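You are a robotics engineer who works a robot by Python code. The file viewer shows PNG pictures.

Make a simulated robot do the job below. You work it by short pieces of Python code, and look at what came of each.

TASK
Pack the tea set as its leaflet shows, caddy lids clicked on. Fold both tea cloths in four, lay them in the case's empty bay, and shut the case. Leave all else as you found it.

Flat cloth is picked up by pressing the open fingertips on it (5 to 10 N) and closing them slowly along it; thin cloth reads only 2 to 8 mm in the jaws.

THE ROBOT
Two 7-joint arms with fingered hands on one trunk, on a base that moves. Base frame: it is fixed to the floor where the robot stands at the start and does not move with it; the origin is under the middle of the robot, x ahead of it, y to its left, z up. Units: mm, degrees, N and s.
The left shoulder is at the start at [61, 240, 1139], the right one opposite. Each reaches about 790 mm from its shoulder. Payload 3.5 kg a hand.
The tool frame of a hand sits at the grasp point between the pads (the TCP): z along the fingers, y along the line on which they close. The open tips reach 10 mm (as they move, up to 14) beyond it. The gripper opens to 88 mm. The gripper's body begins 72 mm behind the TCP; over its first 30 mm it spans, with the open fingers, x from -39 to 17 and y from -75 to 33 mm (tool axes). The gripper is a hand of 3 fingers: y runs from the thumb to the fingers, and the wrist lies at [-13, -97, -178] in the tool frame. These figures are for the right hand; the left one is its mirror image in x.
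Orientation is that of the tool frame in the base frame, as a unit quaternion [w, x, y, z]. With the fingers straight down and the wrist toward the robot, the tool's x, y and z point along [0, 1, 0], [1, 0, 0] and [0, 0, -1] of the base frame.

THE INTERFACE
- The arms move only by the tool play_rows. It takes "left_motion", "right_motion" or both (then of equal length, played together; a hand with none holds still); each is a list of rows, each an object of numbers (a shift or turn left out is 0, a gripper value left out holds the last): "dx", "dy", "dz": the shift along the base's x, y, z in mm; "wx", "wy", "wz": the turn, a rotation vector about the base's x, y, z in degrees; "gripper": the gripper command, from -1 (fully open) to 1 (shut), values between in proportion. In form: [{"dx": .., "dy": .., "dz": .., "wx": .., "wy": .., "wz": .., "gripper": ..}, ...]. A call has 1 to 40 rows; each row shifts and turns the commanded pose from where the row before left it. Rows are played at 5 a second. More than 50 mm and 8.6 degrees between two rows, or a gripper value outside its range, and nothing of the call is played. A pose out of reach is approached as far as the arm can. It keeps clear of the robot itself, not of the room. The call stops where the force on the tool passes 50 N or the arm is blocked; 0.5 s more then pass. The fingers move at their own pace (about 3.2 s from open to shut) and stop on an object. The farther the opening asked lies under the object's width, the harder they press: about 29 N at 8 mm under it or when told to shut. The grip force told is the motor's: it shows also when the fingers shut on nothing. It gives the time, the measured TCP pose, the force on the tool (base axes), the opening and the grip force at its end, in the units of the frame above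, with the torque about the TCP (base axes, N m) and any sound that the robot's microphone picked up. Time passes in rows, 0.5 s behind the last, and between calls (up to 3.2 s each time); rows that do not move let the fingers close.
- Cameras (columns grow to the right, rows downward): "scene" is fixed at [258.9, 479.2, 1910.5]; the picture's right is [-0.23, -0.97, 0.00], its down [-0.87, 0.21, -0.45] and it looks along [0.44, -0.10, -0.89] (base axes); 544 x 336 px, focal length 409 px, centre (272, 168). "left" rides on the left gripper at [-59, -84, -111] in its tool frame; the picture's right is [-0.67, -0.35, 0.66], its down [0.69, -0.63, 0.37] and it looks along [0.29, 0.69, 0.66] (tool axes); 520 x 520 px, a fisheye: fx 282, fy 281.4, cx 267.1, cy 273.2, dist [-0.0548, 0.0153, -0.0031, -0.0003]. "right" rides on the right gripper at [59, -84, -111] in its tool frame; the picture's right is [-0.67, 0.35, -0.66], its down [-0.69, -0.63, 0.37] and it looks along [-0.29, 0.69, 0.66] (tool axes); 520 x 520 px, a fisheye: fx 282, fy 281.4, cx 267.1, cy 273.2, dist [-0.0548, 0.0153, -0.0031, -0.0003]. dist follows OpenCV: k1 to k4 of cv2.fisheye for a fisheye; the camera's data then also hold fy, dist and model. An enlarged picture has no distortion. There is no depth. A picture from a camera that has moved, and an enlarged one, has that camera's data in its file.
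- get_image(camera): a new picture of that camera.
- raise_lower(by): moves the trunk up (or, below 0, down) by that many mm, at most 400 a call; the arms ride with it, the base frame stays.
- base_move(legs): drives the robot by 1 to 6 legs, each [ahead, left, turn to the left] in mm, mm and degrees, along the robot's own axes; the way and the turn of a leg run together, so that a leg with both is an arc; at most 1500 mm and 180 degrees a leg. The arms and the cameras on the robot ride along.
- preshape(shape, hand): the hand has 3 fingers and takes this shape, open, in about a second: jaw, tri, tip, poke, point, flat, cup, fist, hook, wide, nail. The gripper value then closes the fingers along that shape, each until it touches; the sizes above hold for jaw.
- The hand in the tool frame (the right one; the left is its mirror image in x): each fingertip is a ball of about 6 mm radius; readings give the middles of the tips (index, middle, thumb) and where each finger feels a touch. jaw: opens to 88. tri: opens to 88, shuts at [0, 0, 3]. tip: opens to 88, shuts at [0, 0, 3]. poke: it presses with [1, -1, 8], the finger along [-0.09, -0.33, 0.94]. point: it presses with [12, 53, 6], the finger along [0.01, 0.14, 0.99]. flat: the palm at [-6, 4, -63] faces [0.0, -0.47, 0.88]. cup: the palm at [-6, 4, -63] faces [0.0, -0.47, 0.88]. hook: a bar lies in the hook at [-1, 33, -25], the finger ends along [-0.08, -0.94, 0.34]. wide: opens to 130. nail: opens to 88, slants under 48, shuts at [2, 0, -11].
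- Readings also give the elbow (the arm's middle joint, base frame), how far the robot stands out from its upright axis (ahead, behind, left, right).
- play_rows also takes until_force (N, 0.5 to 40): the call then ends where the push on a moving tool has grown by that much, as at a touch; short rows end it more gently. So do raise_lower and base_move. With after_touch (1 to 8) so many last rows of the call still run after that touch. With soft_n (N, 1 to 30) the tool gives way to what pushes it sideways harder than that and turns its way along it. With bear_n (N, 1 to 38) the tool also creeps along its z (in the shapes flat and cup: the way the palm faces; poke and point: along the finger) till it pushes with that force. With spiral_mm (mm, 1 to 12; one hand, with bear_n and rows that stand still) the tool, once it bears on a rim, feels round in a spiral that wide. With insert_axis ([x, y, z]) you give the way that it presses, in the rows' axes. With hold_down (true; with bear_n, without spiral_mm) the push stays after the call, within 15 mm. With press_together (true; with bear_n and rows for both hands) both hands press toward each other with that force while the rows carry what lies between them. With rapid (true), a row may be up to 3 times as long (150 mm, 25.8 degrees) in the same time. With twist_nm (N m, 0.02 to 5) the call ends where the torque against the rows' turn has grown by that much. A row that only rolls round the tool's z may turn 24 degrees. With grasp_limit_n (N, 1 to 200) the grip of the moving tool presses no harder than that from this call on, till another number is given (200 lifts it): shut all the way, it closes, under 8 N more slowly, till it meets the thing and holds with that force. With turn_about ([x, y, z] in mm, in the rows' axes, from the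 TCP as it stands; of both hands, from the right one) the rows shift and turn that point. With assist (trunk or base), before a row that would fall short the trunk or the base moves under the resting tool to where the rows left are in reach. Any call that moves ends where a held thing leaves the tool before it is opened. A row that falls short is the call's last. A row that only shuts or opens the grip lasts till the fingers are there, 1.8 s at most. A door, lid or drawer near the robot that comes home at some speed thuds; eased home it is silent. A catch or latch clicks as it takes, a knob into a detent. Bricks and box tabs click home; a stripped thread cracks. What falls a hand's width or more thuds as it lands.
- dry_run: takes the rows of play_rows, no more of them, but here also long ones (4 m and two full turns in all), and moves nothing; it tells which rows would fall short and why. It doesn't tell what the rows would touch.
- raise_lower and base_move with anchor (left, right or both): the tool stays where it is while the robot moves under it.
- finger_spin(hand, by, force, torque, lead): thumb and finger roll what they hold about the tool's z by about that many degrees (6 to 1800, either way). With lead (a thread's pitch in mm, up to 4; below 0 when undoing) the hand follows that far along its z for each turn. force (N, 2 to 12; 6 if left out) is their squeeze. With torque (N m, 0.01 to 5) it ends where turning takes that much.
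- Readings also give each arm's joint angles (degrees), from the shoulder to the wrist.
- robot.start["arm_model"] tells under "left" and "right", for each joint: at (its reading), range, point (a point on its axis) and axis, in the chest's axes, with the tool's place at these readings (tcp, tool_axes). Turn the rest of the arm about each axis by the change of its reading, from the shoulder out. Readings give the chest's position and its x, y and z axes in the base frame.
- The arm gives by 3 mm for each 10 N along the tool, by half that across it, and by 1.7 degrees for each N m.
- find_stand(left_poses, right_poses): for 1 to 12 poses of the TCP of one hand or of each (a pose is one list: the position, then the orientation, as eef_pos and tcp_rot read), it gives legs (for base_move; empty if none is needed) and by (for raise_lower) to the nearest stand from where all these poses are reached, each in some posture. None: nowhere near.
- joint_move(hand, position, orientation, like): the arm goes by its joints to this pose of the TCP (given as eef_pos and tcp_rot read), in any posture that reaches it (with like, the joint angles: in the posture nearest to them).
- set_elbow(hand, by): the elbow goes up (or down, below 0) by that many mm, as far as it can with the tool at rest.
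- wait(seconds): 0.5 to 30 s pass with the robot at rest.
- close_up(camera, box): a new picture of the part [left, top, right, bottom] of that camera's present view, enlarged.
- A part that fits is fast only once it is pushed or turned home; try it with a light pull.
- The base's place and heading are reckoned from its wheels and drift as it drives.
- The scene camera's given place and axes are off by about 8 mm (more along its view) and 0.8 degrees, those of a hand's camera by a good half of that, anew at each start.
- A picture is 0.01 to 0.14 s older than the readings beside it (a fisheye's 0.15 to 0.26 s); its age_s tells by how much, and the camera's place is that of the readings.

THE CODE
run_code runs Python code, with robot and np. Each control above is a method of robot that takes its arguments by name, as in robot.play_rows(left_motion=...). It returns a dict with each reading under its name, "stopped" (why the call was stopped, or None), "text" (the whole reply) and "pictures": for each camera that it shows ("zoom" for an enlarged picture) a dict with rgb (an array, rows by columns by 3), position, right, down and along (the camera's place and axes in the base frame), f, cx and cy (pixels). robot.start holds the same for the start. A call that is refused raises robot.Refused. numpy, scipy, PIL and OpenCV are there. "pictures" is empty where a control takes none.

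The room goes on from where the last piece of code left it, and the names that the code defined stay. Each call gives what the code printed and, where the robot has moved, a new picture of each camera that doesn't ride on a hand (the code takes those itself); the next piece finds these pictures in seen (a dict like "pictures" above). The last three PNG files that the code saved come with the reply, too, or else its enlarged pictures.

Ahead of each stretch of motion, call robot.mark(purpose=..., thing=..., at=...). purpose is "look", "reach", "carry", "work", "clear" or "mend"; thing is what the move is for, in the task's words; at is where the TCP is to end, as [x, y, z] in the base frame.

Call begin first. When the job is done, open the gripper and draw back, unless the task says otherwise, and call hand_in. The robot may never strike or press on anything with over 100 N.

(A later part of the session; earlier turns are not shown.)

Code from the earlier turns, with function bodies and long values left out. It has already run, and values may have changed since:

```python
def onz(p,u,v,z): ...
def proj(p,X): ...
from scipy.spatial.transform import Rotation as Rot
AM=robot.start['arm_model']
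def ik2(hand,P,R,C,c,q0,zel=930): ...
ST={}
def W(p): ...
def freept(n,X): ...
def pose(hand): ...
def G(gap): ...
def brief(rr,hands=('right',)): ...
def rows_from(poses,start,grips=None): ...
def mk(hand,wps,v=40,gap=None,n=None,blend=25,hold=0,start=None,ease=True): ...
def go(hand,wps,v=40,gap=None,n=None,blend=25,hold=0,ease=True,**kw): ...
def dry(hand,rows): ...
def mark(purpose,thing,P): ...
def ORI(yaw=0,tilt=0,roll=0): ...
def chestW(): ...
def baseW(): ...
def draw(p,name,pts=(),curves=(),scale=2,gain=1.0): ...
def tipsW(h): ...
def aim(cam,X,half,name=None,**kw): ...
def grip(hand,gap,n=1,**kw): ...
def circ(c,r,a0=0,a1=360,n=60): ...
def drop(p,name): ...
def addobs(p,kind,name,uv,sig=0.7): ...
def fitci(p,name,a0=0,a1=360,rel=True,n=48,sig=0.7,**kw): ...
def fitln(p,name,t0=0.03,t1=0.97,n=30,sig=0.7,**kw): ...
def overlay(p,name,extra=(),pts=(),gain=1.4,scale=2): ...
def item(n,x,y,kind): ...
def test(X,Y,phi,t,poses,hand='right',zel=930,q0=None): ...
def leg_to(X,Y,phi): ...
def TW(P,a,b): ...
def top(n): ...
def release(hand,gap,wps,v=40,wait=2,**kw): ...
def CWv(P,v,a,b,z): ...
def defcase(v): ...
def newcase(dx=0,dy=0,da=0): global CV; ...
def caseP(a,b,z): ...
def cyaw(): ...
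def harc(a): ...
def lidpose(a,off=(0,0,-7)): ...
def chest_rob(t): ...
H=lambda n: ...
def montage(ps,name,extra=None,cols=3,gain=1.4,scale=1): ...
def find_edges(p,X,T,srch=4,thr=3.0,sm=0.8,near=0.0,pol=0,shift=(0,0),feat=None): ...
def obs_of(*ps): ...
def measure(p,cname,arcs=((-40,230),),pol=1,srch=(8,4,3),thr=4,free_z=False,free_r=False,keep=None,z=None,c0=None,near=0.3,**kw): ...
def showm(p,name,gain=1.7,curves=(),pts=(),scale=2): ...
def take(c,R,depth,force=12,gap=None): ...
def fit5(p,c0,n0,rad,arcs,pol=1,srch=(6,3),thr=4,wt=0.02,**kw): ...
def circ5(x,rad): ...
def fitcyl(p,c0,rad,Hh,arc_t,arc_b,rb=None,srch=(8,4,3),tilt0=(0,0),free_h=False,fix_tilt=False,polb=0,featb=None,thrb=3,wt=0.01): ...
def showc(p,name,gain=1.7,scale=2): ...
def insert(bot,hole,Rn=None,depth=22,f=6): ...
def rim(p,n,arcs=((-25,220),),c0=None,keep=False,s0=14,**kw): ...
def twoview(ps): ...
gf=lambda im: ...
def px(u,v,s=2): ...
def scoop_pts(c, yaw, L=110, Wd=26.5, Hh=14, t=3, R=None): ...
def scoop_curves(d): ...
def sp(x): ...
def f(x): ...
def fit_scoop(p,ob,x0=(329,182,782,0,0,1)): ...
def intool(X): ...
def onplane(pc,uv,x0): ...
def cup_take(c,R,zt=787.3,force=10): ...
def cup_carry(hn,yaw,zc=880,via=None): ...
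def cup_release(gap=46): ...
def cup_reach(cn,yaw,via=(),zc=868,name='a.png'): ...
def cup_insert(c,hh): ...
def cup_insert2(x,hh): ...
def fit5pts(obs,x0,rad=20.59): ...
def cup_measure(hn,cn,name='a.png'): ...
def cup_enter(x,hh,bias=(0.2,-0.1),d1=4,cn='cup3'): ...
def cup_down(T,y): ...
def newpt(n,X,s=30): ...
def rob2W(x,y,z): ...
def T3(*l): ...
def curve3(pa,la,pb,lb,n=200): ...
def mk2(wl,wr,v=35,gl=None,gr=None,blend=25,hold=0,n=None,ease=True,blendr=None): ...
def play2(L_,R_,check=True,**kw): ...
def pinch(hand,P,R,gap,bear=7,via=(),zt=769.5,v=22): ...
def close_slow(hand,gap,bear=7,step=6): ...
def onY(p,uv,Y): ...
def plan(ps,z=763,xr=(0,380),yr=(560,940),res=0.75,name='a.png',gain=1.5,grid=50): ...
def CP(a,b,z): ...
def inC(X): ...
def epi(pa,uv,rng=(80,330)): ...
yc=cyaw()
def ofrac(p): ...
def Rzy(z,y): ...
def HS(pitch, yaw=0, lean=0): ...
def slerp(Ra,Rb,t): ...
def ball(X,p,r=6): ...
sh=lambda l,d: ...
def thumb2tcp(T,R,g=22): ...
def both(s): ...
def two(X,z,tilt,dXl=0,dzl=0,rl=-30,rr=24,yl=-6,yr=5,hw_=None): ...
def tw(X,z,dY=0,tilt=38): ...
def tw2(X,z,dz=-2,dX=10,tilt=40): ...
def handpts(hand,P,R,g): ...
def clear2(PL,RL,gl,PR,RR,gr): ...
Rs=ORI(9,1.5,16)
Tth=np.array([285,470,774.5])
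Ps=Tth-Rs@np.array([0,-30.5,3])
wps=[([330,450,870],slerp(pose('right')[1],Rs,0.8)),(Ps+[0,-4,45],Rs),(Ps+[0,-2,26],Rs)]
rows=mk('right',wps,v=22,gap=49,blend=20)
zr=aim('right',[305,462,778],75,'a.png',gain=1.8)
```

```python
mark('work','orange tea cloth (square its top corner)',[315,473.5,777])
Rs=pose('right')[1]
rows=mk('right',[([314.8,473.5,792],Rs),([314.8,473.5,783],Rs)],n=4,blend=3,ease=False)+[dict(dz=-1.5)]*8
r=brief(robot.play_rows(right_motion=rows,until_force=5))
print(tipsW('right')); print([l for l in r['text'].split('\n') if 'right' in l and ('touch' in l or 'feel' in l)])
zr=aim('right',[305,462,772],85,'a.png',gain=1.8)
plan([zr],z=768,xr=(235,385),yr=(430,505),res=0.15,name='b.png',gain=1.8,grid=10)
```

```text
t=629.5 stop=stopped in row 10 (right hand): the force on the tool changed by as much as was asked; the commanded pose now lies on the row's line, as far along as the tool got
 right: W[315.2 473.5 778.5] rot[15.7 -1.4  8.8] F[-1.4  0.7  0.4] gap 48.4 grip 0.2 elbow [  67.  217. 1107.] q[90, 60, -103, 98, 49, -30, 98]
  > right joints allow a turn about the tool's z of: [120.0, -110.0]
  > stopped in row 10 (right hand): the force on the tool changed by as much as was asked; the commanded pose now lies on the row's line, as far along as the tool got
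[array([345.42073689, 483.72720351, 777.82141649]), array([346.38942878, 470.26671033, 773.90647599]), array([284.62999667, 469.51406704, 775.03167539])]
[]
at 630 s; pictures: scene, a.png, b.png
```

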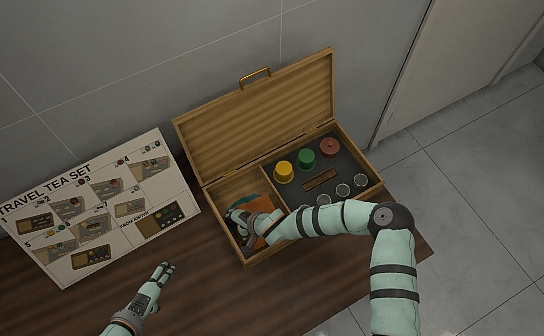

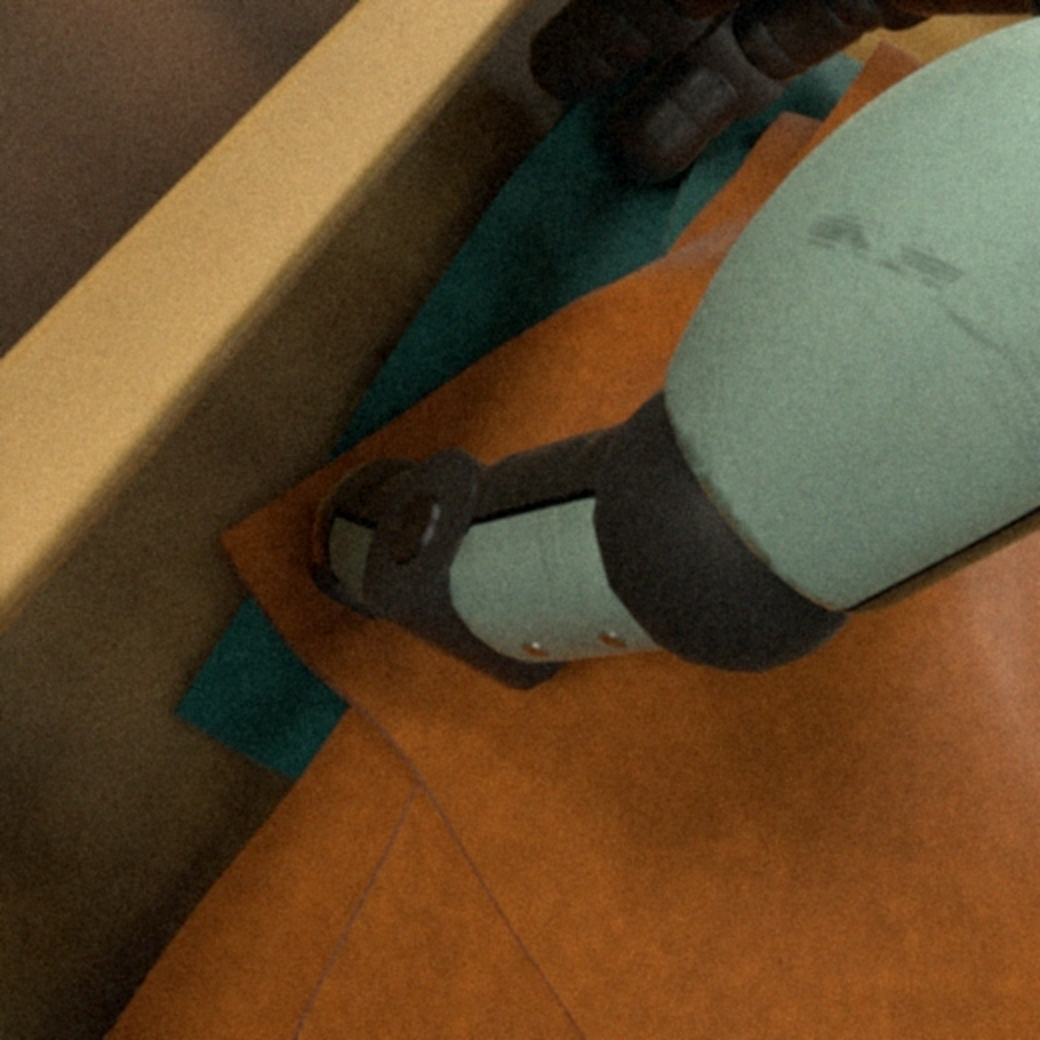

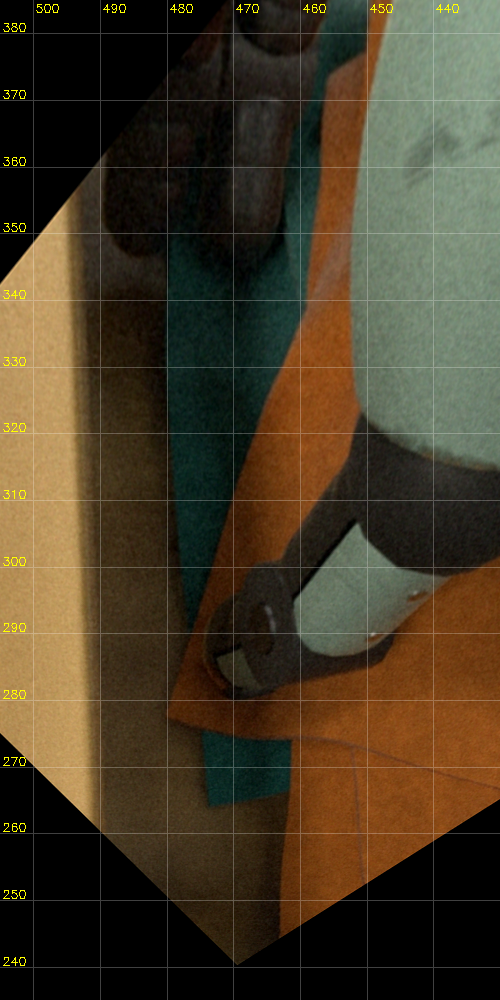

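```python
print(r['text'])
```

```text
time_s: 629.5
left_eef_pos: [508.2, 650.7, 935.0]
left_tcp_rot: [0.185, 0.869, 0.449, 0.095]
left_force: [0.3, 0.2, -0.4]
left_wrist_torque: [-0.17, -0.21, -0.11]
left_finger_gap: 80.8
left_grip_force: 0.0
left_shape: jaw
left_fingertips: [[-5.5, 49.4, 2.2], [9.1, 50.4, 3.7], [-0.3, -49.8, 0.7]]
left_joint angles: [60.9, 61.8, -49.0, 128.0, 58.6, -52.0, 52.2]
left_elbow: [220.0, 989.0, 1027.0]
right_eef_pos: [646.4, 461.1, 778.5]
right_tcp_rot: [-0.106, 0.555, 0.82, 0.087]
right_force: [-1.5, 0.4, 0.4]
right_wrist_torque: [0.0, -0.24, -0.2]
right_finger_gap: 48.4
right_grip_force: 0.2
right_shape: jaw
right_fingertips: [[4.9, 31.4, 2.9], [-9.1, 30.2, 3.0], [0.0, -30.9, 2.8]]
right_joint angles: [89.5, 60.3, -103.3, 97.8, 48.7, -30.0, 98.3]
right_elbow: [461.0, 156.0, 1107.0]
right joints allow a turn about the tool's z of: [120.0, -110.0]
trunk travel left (down, up): [-181.0, 274.0]
robot x, y, heading: [42.7, 484.7, 12.8]
stands out: [640.0, 260.0, 520.0, 490.0]
chest position: [74.4, 491.5, 1100.8]
chest axes: [[0.9549, 0.2191, -0.2004], [-0.2237, 0.9747, 0.0], [0.1954, 0.0448, 0.9797]]
stopped in row 10 (right hand): the force on the tool changed by as much as was asked; the commanded pose now lies on the row's line, as far along as the tool got
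at 630 s; pictures: none, as the robot has not moved
```

```python
P0,R0=pose('right'); M0=tipsW('right')[1]-[0,0,1.0]
def spread(gs,tilts,M,Rb,start):
    ps=[];gg=[]
    for g,t in zip(gs,tilts):
        R=Rot.from_rotvec(np.radians(-t)*np.array([-np.sin(np.radians(9)),np.cos(np.radians(9)),0])).as_matrix()@Rb
        ps.append((M-R@np.array([-9.1,g/2+6,3.0]),R)); gg.append(G(g))
    return ps,rows_from(ps,start,gg)
ps,rows=spread([48.4,48.4,53.5,58.5,63.5,63.5],[0.8,0.8,1.0,1.1,1.2,1.2],M0,R0,(P0,R0))
for (p,R),g in zip(ps,[48.4,48.4,53.5,58.5,63.5,63.5]): print(p.round(1),(p+R@[0,-g/2-6.7,2.6]).round(1))
rows[0].pop('gripper',None); rows[1].pop('gripper',None)
r=brief(robot.play_rows(right_motion=rows))
print(tipsW('right'),ST['right_fingertips'])
zr=aim('right',[305,462,772],90,'a.png',gain=1.8)
plan([zr],z=768,xr=(225,385),yr=(420,505),res=0.16,name='b.png',gain=1.8,grid=10)
```

```text
[315.1 473.5 777.1] [284.6 469.5 773.4]
[315.1 473.5 777.1] [284.6 469.5 773.4]
[312.6 473.1 776.9] [279.6 468.7 772.9]
[310.1 472.7 776.7] [274.6 467.9 772.6]
[307.7 472.3 776.5] [269.7 467.1 772.2]
[307.7 472.3 776.5] [269.7 467.1 772.2]
t=633.6 stop=None
 right: W[307.4 473.  777.7] rot[16.1 -2.6  8.7] F[-1.1 -0.   3.2] gap 67.6 grip 0.0 elbow [  61.  208. 1100.] q[87, 62, -101, 100, 45, -32, 101]
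  > right joints allow a turn about the tool's z of: [120.0, -120.0]
[array([343.90475186, 484.00197394, 777.5004465 ]), array([347.81340932, 470.8105417 , 773.96512297]), array([266.26635909, 467.57511564, 774.21132895])] [[4.6, 37.7, 3.3], [-9.5, 39.4, 3.0], [0.4, -41.6, 1.8]]
at 634 s; pictures: scene, a.png, b.png
```

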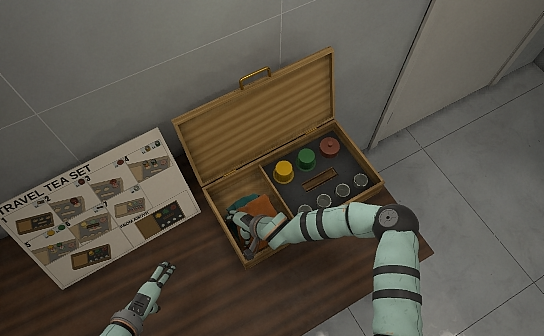

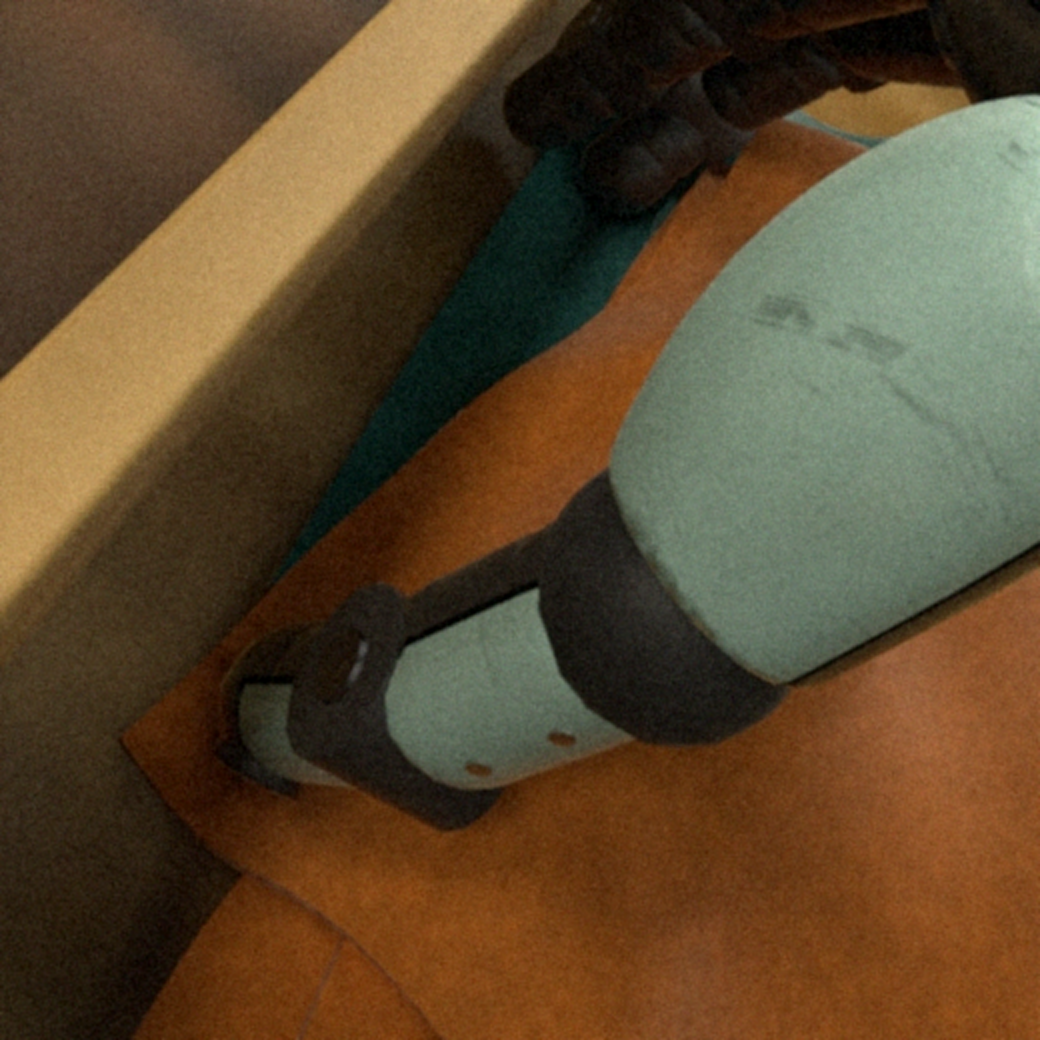

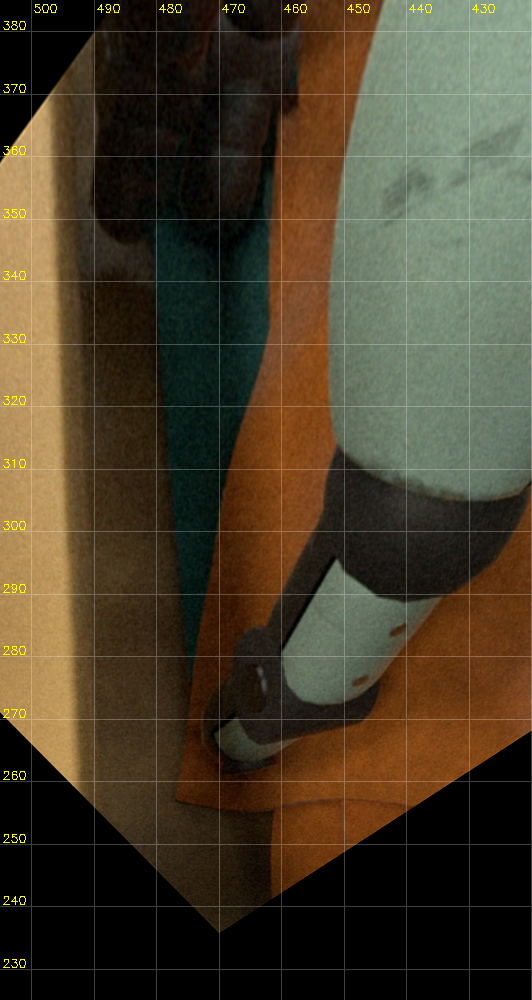

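```python
Pg,Rg=lidpose(108.5)
Pa=Pg-Rg@np.array([0,0,42.])
P0,R0=pose('right')
w1=[(P0+[0,-3,25],R0),([325,445,880],ORI(6,8,8)),([385,372,985],ORI(3,22,2))]
w2=[([465,295,1100],ORI(yc,33)),(Pa+[-8,0,6],Rg),(Pa,Rg)]
rows=mk('right',w1+w2,v=38,blend=25); print(len(rows)); dry('right',rows)
arc=[lidpose(a,(0,0,-8)) for a in (108.5,100,90,80,70,60,50,40,30,20,10,1.6)]
allp=w1+w2+arc
rr=rows_from(allp,(P0,R0),[None]*len(allp)); dry('right',rr)
Cc,cc=chestW(); q=ST['right_joint angles']
for P,R in allp:
    q,e,a,el=ik2('right',P,R,Cc,cc,q); print(np.round(P),q.round().astype(int),e.round(1),el.round())
print(AM['right']['range'])
```

```text
14
every row is in reach
right fingertips at the last pose, as now bent (base frame): [[930.0, 331.0, 1142.0], [933.0, 317.0, 1141.0], [871.0, 311.0, 1098.0]]
every row is in reach
right fingertips at the last pose, as now bent (base frame): [[597.0, 248.0, 853.0], [600.0, 235.0, 851.0], [540.0, 229.0, 806.0]]
[307. 470. 803.] [ 70  63 -74 102  60 -45  81] 0.0 [  35.  185. 1050.]
[325 445 880] [ 67  65 -57 108  63 -66  81] 0.0 [  25.  175. 1051.]
[385 372 985] [ 66  68 -43 103  60 -67  71] 0.0 [  14.  161. 1067.]
[ 465  295 1100] [ 76  66 -37  80  63 -57  49] 0.0 [  37.  180. 1096.]
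[ 522.  278. 1131.] [ 83  53 -27  56  63 -55  27] 0.0 [  81.  235. 1100.]
[ 530.  278. 1125.] [ 83  49 -23  52  61 -55  23] 0.0 [  88.  248. 1094.]
[ 554.  278. 1090.] [ 84  44 -20  41  58 -47  13] 0.0 [ 101.  274. 1089.]
[ 514.  278. 1100.] [ 75  50 -18  62  56 -55  27] 0.0 [  75.  232. 1061.]
[ 466.  277. 1104.] [ 66  58 -18  80  57 -59  40] 0.0 [  39.  189. 1048.]
[ 418.  276. 1100.] [ 57  66 -16  95  56 -60  50] 0.0 [-1.000e+00  1.540e+02  1.044e+03]
[ 371.  275. 1088.] [ 46  73 -12 107  53 -59  59] 0.0 [ -46.  126. 1045.]
[ 327.  274. 1067.] [ 32  77  -4 118  47 -57  66] 0.0 [ -90.  108. 1040.]
[ 288.  273. 1039.] [ 18  75   6 126  45 -57  68] 0.0 [-128.  102. 1021.]
[ 253.  272. 1005.] [  5  76  10 132  37 -54  73] 0.0 [-168.   97. 1019.]
[225. 272. 965.] [ -3  70  12 135  29 -51  72] 0.0 [-202.  104.  992.]
[205. 271. 921.] [ -8  59  11 136  24 -47  63] 0.0 [-235.  127.  947.]
[192. 271. 874.] [-12  55   6 133  14 -40  62] 0.0 [-257.  141.  930.]
[188. 271. 833.] [-13  55   0 129   0 -35  71] 0.0 [-262.  142.  930.]
[[-66.0, 170.0], [-23.0, 147.0], [-147.0, 147.0], [2.0, 144.0], [-164.0, 164.0], [-164.0, 164.0], [-172.0, 172.0]]
at 636 s; pictures: scene
```

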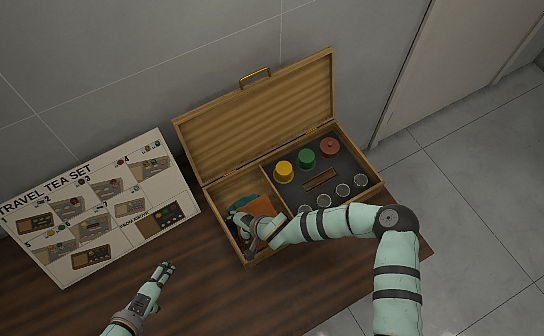

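```python
mark('clear','orange tea cloth',[385,372,985])
w1=[(P0+[0,-3,30],R0),([325,445,880],ORI(6,8,8)),([385,372,985],ORI(3,22,2))]
rows=mk('right',w1,v=28,blend=20)
rows[3]['gripper']=G(24); print(len(rows),[round(x['dz'],1) for x in rows])
r=brief(robot.play_rows(right_motion=rows))
zs=aim('scene',[320,415,780],50,'c.png',gain=1.4)
zr=aim('right',[320,410,780],75,'a.png',gain=1.8)
plan([zr,zs],z=775,xr=(210,420),yr=(320,505),res=0.28,name='b.png',gain=1.6,grid=20)
```

```text
11 [12.9, 25.0, 24.0, 23.8, 22.1, 19.6, 19.2, 19.2, 19.2, 15.4, 6.7]
t=639.3 stop=None
 right: W[385.1 371.4 982.6] rot[  1.4 -22.1   3.6] F[-0.  -0.2 -1.4] gap 23.2 grip 0.0 elbow [  10.  175. 1198.] q[107, 78, -101, 104, 52, -44, 93]
  > right joints allow a turn about the tool's z of: [80.0, -20.0]
at 640 s; pictures: scene, c.png, a.png, b.png
```

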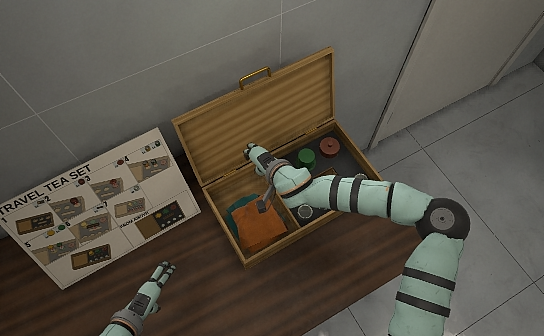

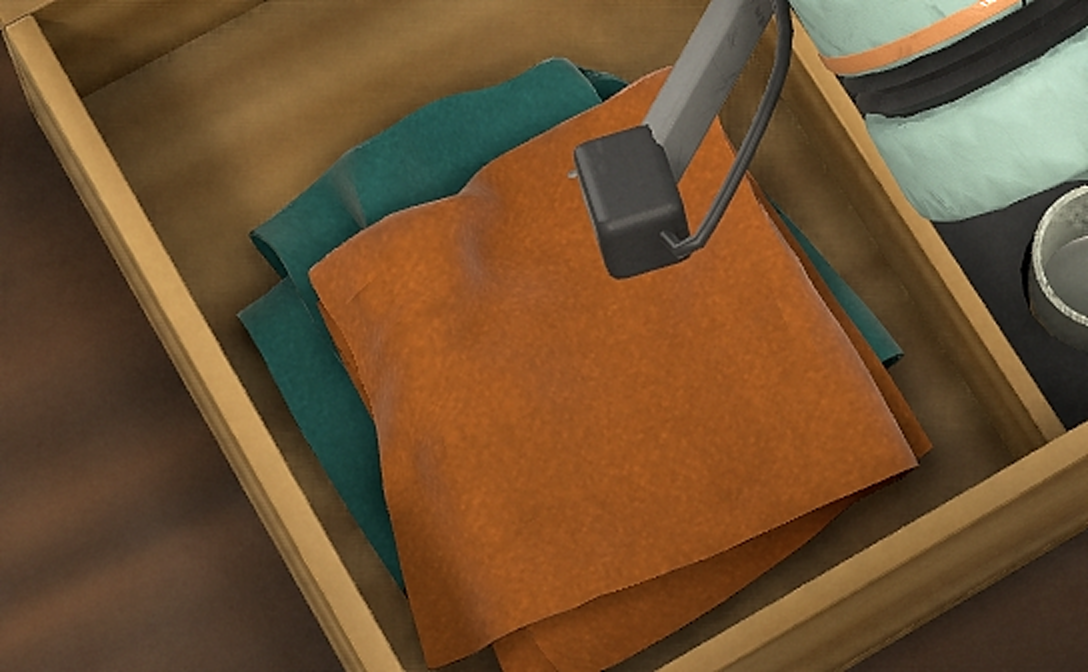

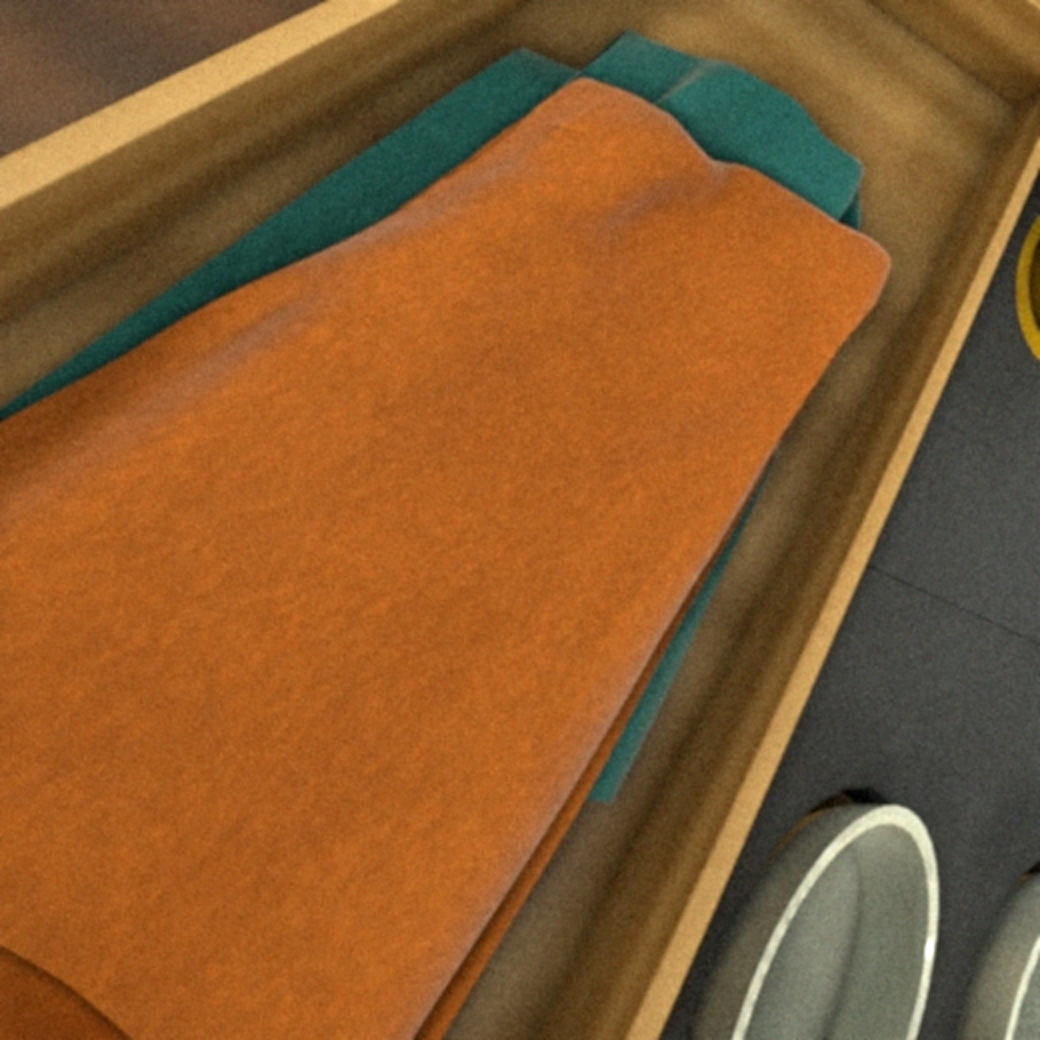

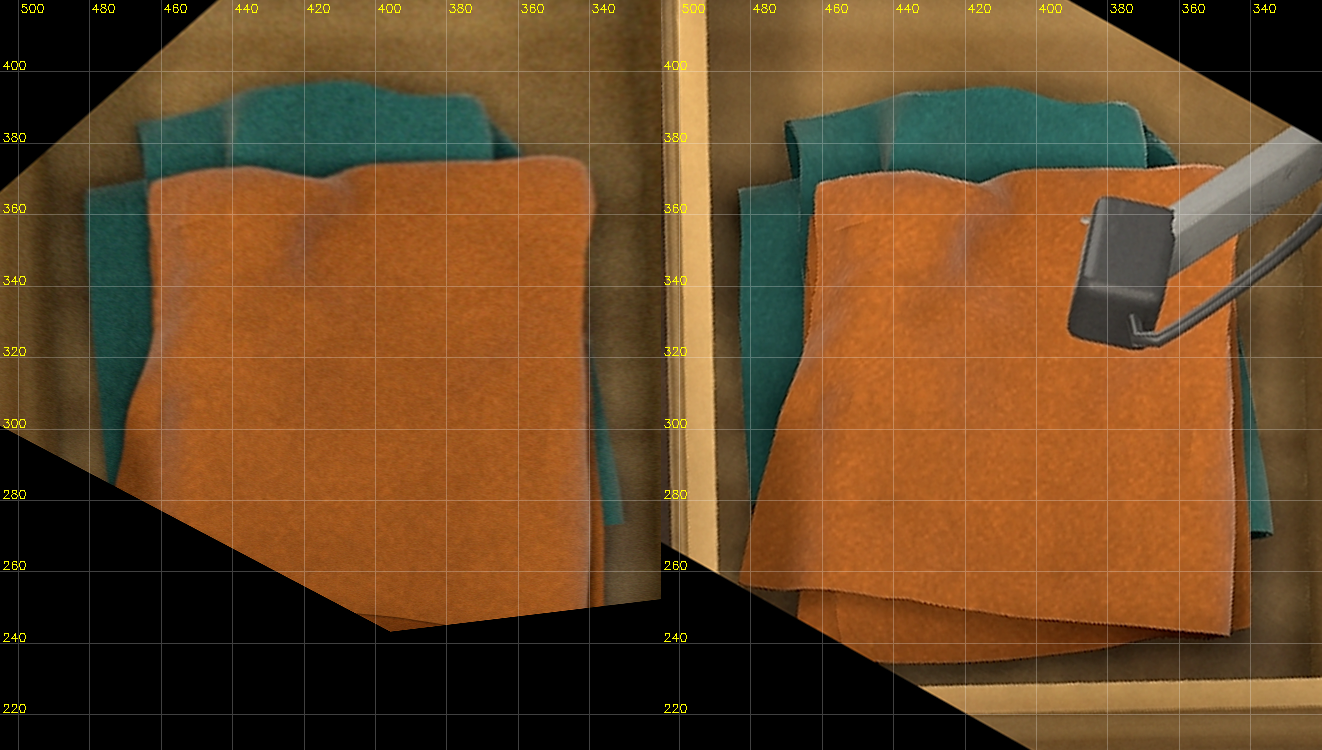

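```python
zl=aim('left',[330,200,800],60,'a.png',gain=1.5)
zs=aim('scene',[470,730,870],105,'b.png',gain=1.4)
zh=aim('scene',harc(108.5),45,gain=1.4); print(proj(W(zh),harc(108.5))*2); draw(zh,'c.png',gain=1.4)
```

```text
[[548.12689828 335.08104358]]
at 644 s; pictures: a.png, b.png, c.png
```

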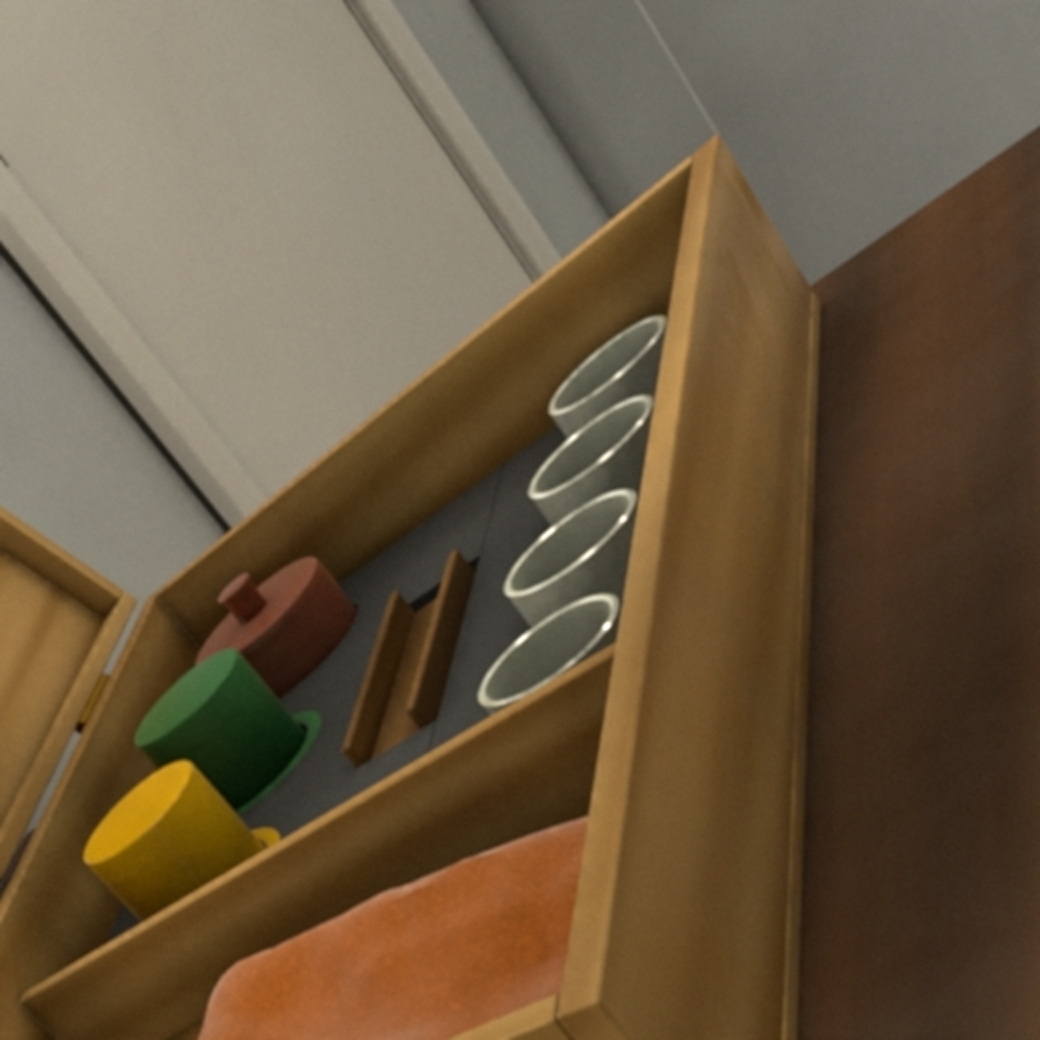

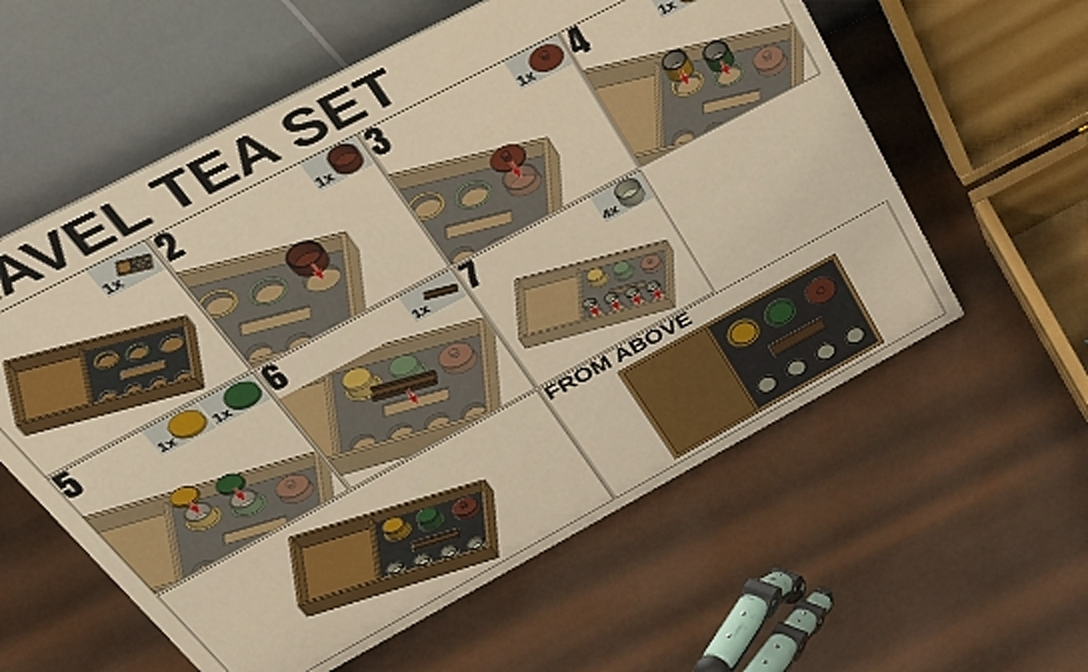

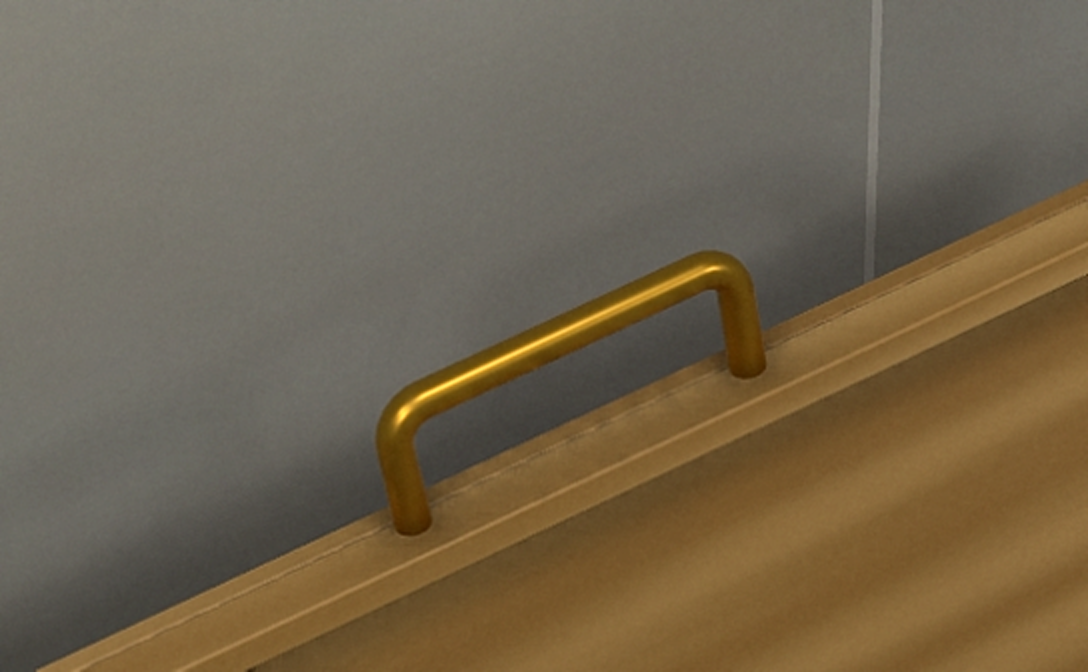

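```python
P0,R0=pose('right')
w2=[([465,300,1100],ORI(yc,33)),(Pa+[-10,0,6],Rg),(Pa+Rg@np.array([0,0,8.]),Rg)]
allp=w2+arc
dry('right',rows_from(allp,(P0,R0),[None]*len(allp)))
mark('reach','case lid (its handle)',Pg)
r=go('right',w2,v=34,blend=22)
zr=aim('right',harc(108.5),60,gain=1.5)
print(proj(W(zr),np.array([harc(108.5)+[0,d,0] for d in (-30,0,30)]))*2); draw(zr,'a.png',gain=1.5)
```

```text
every row is in reach
right fingertips at the last pose, as now bent (base frame): [[581.0, 245.0, 842.0], [585.0, 231.0, 842.0], [554.0, 233.0, 820.0]]
t=648.8 stop=None
 right: W[ 534.8  278.3 1117.6] rot[  0.5 -34.9   0.8] F[ 0.1 -0.1 -1.7] gap 23.2 grip 0.1 elbow [  62.  238. 1209.] q[113, 62, -104, 53, 94, -21, 35]
  > right joints allow a turn about the tool's z of: [0.0, 0.0]
[[814.52223634 693.16373354]
 [555.67536262 462.52655822]
 [272.00115086 209.76778248]]
at 649 s; pictures: scene, a.png
```

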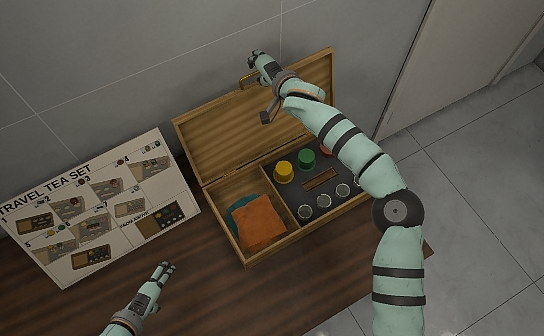

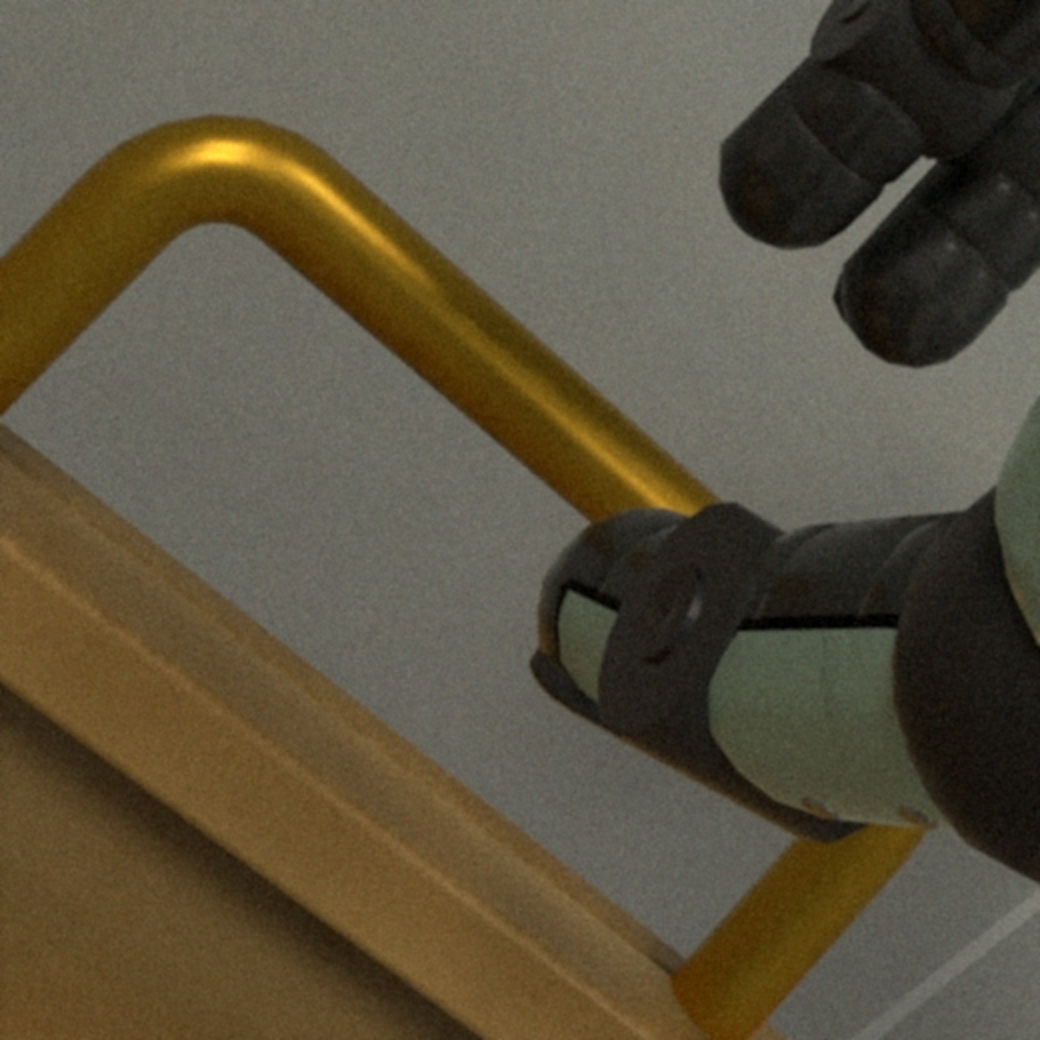

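```python
zr=aim('right',harc(108.5)+[-8,0,-20],90,'a.png',gain=1.5)
zl=aim('left',harc(108.5),45,'b.png',gain=1.5); print(proj(W(zl),np.array([harc(108.5)+[0,d,0] for d in (-30,0,30)]))*2)
```

```text
[[637.62544925 550.19531921]
 [581.03496584 605.42631145]
 [521.49504309 663.5358877 ]]
at 652 s; pictures: a.png, b.png
```

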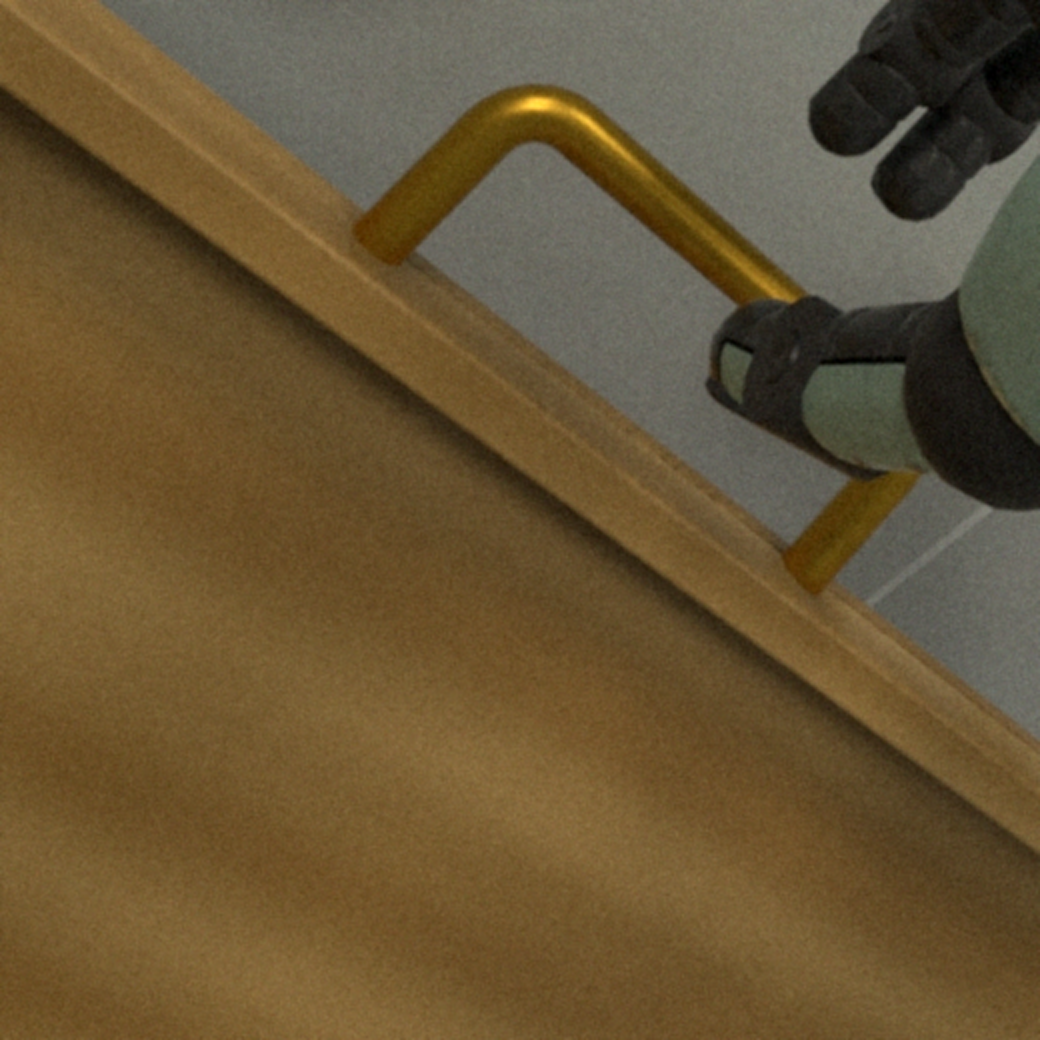

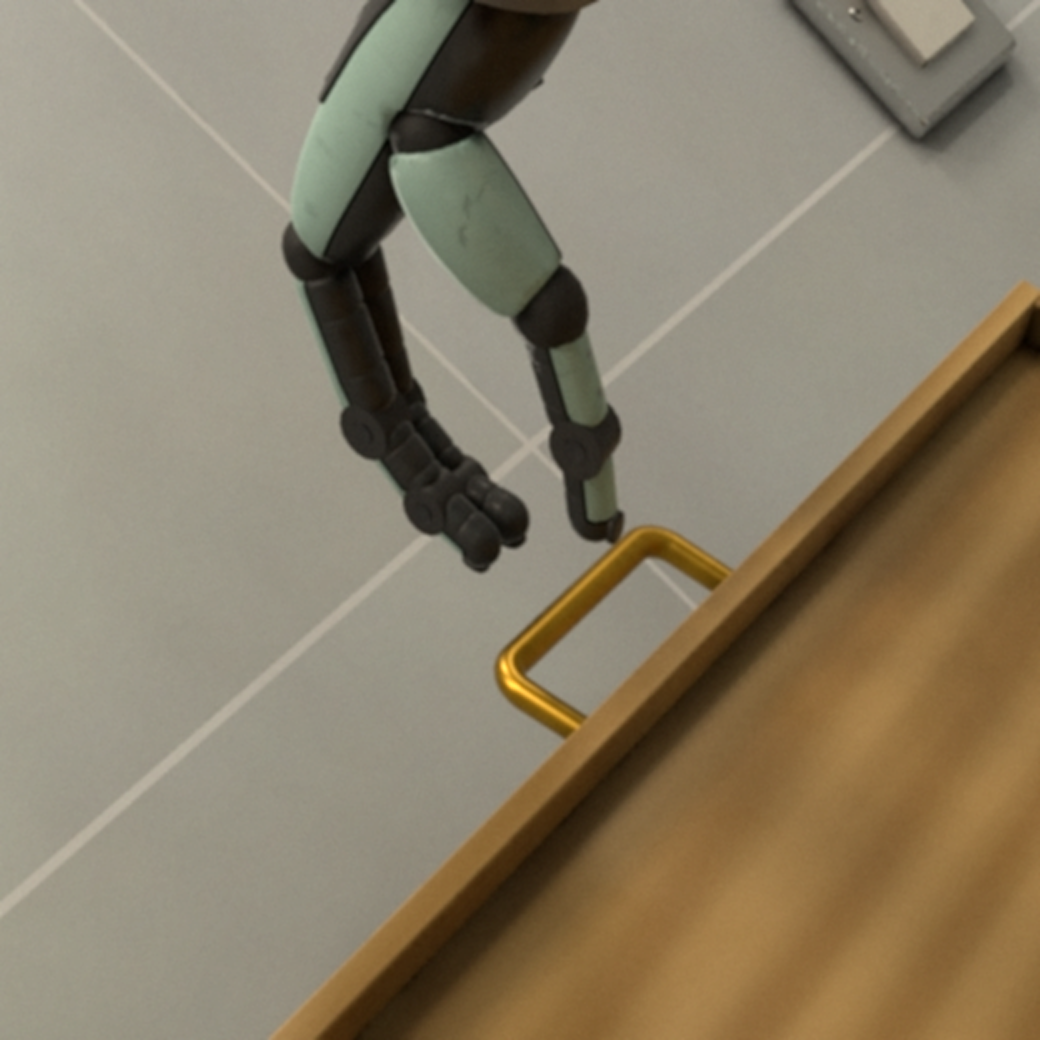

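```python
print('tips pred',proj(W(zl),np.array(tipsW('right')))*2,'seen index (481,546) middle (510,520) thumb (597,520)')
for k,l in {'left bend':[(zr,(538,115)),(zl,(512,674)),(zh,(400,412))],'left bend rl':[(zr,(538,115)),(zl,(512,674))],'left leg':[(zr,(380,245)),(zh,(412,522))],'right leg':[(zr,(806,576)),(zh,(748,368))],'right bend':[(zl,(650,541)),(zh,(724,272))]}.items():
    X,e=T3(*l); print(k,X.round(1),np.round(e,1))
print(harc(108.5))
```

```text
tips pred [[482.09249645 534.73670599]
 [507.65018658 508.32955848]
 [597.77784843 506.28885013]] seen index (481,546) middle (510,520) thumb (597,520)
left bend [ 548.4  313.6 1096. ] [0.7 0.7 0.8]
left bend rl [ 549.8  313.1 1096. ] [0.2 0.2]
left leg [ 538.1  316.8 1073.2] [0.7 0.7]
right leg [ 537.2  239.  1076. ] [0.3 0.3]
right bend [ 549.1  240.  1095.5] [2.2 2.2]
[ 549.77951893  278.35929554 1096.20297034]
at 652 s; pictures: none, as the robot has not moved
```

```python
Pg2=Pg+[-0.5,-1,2.0]
r=go('right',[(Pg2,Rg)],v=11,until_force=8)
if r['stopped'] is None:
    r=brief(robot.play_rows(right_motion=[dict(gripper=1),{},{}],grasp_limit_n=10))
print(ST['right_fingertips'])
zr=aim('right',harc(108.5),70,'a.png',gain=1.5)
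zl=aim('left',harc(108.5),45,'b.png',gain=1.5)
```

```text
t=656.4 stop=None
 right: W[ 553.4  277.7 1093.4] rot[  0.1 -35.1   1. ] F[ 0.2  0.7 -0.6] gap 23.2 grip 0.1 elbow [  80.  253. 1184.] q[108, 58, -99, 45, 99, -20, 25]
  > right joints allow a turn about the tool's z of: [0.0, 0.0]
t=658.3 stop=None
 right: W[ 553.5  277.4 1091.4] rot[  0.1 -35.1   1.1] F[-4.   1.5 -1.7] gap 0.8 grip 10.0 elbow [  80.  253. 1184.] q[108, 58, -99, 45, 99, -19, 26]
  > left_mean force: [0.71, 0.03, 1.36]
  > right_mean force: [-1.41, 0.5, -1.04]
  > right_touch: [-, -, [1.4, -3.4, -3.4]]
  > right joints allow a turn about the tool's z of: [0.0, 0.0]
[[3.8, 2.9, 1.4], [-8.7, 2.9, 1.5], [0.5, -5.0, 2.3]]
at 660 s; pictures: scene, a.png, b.png
```

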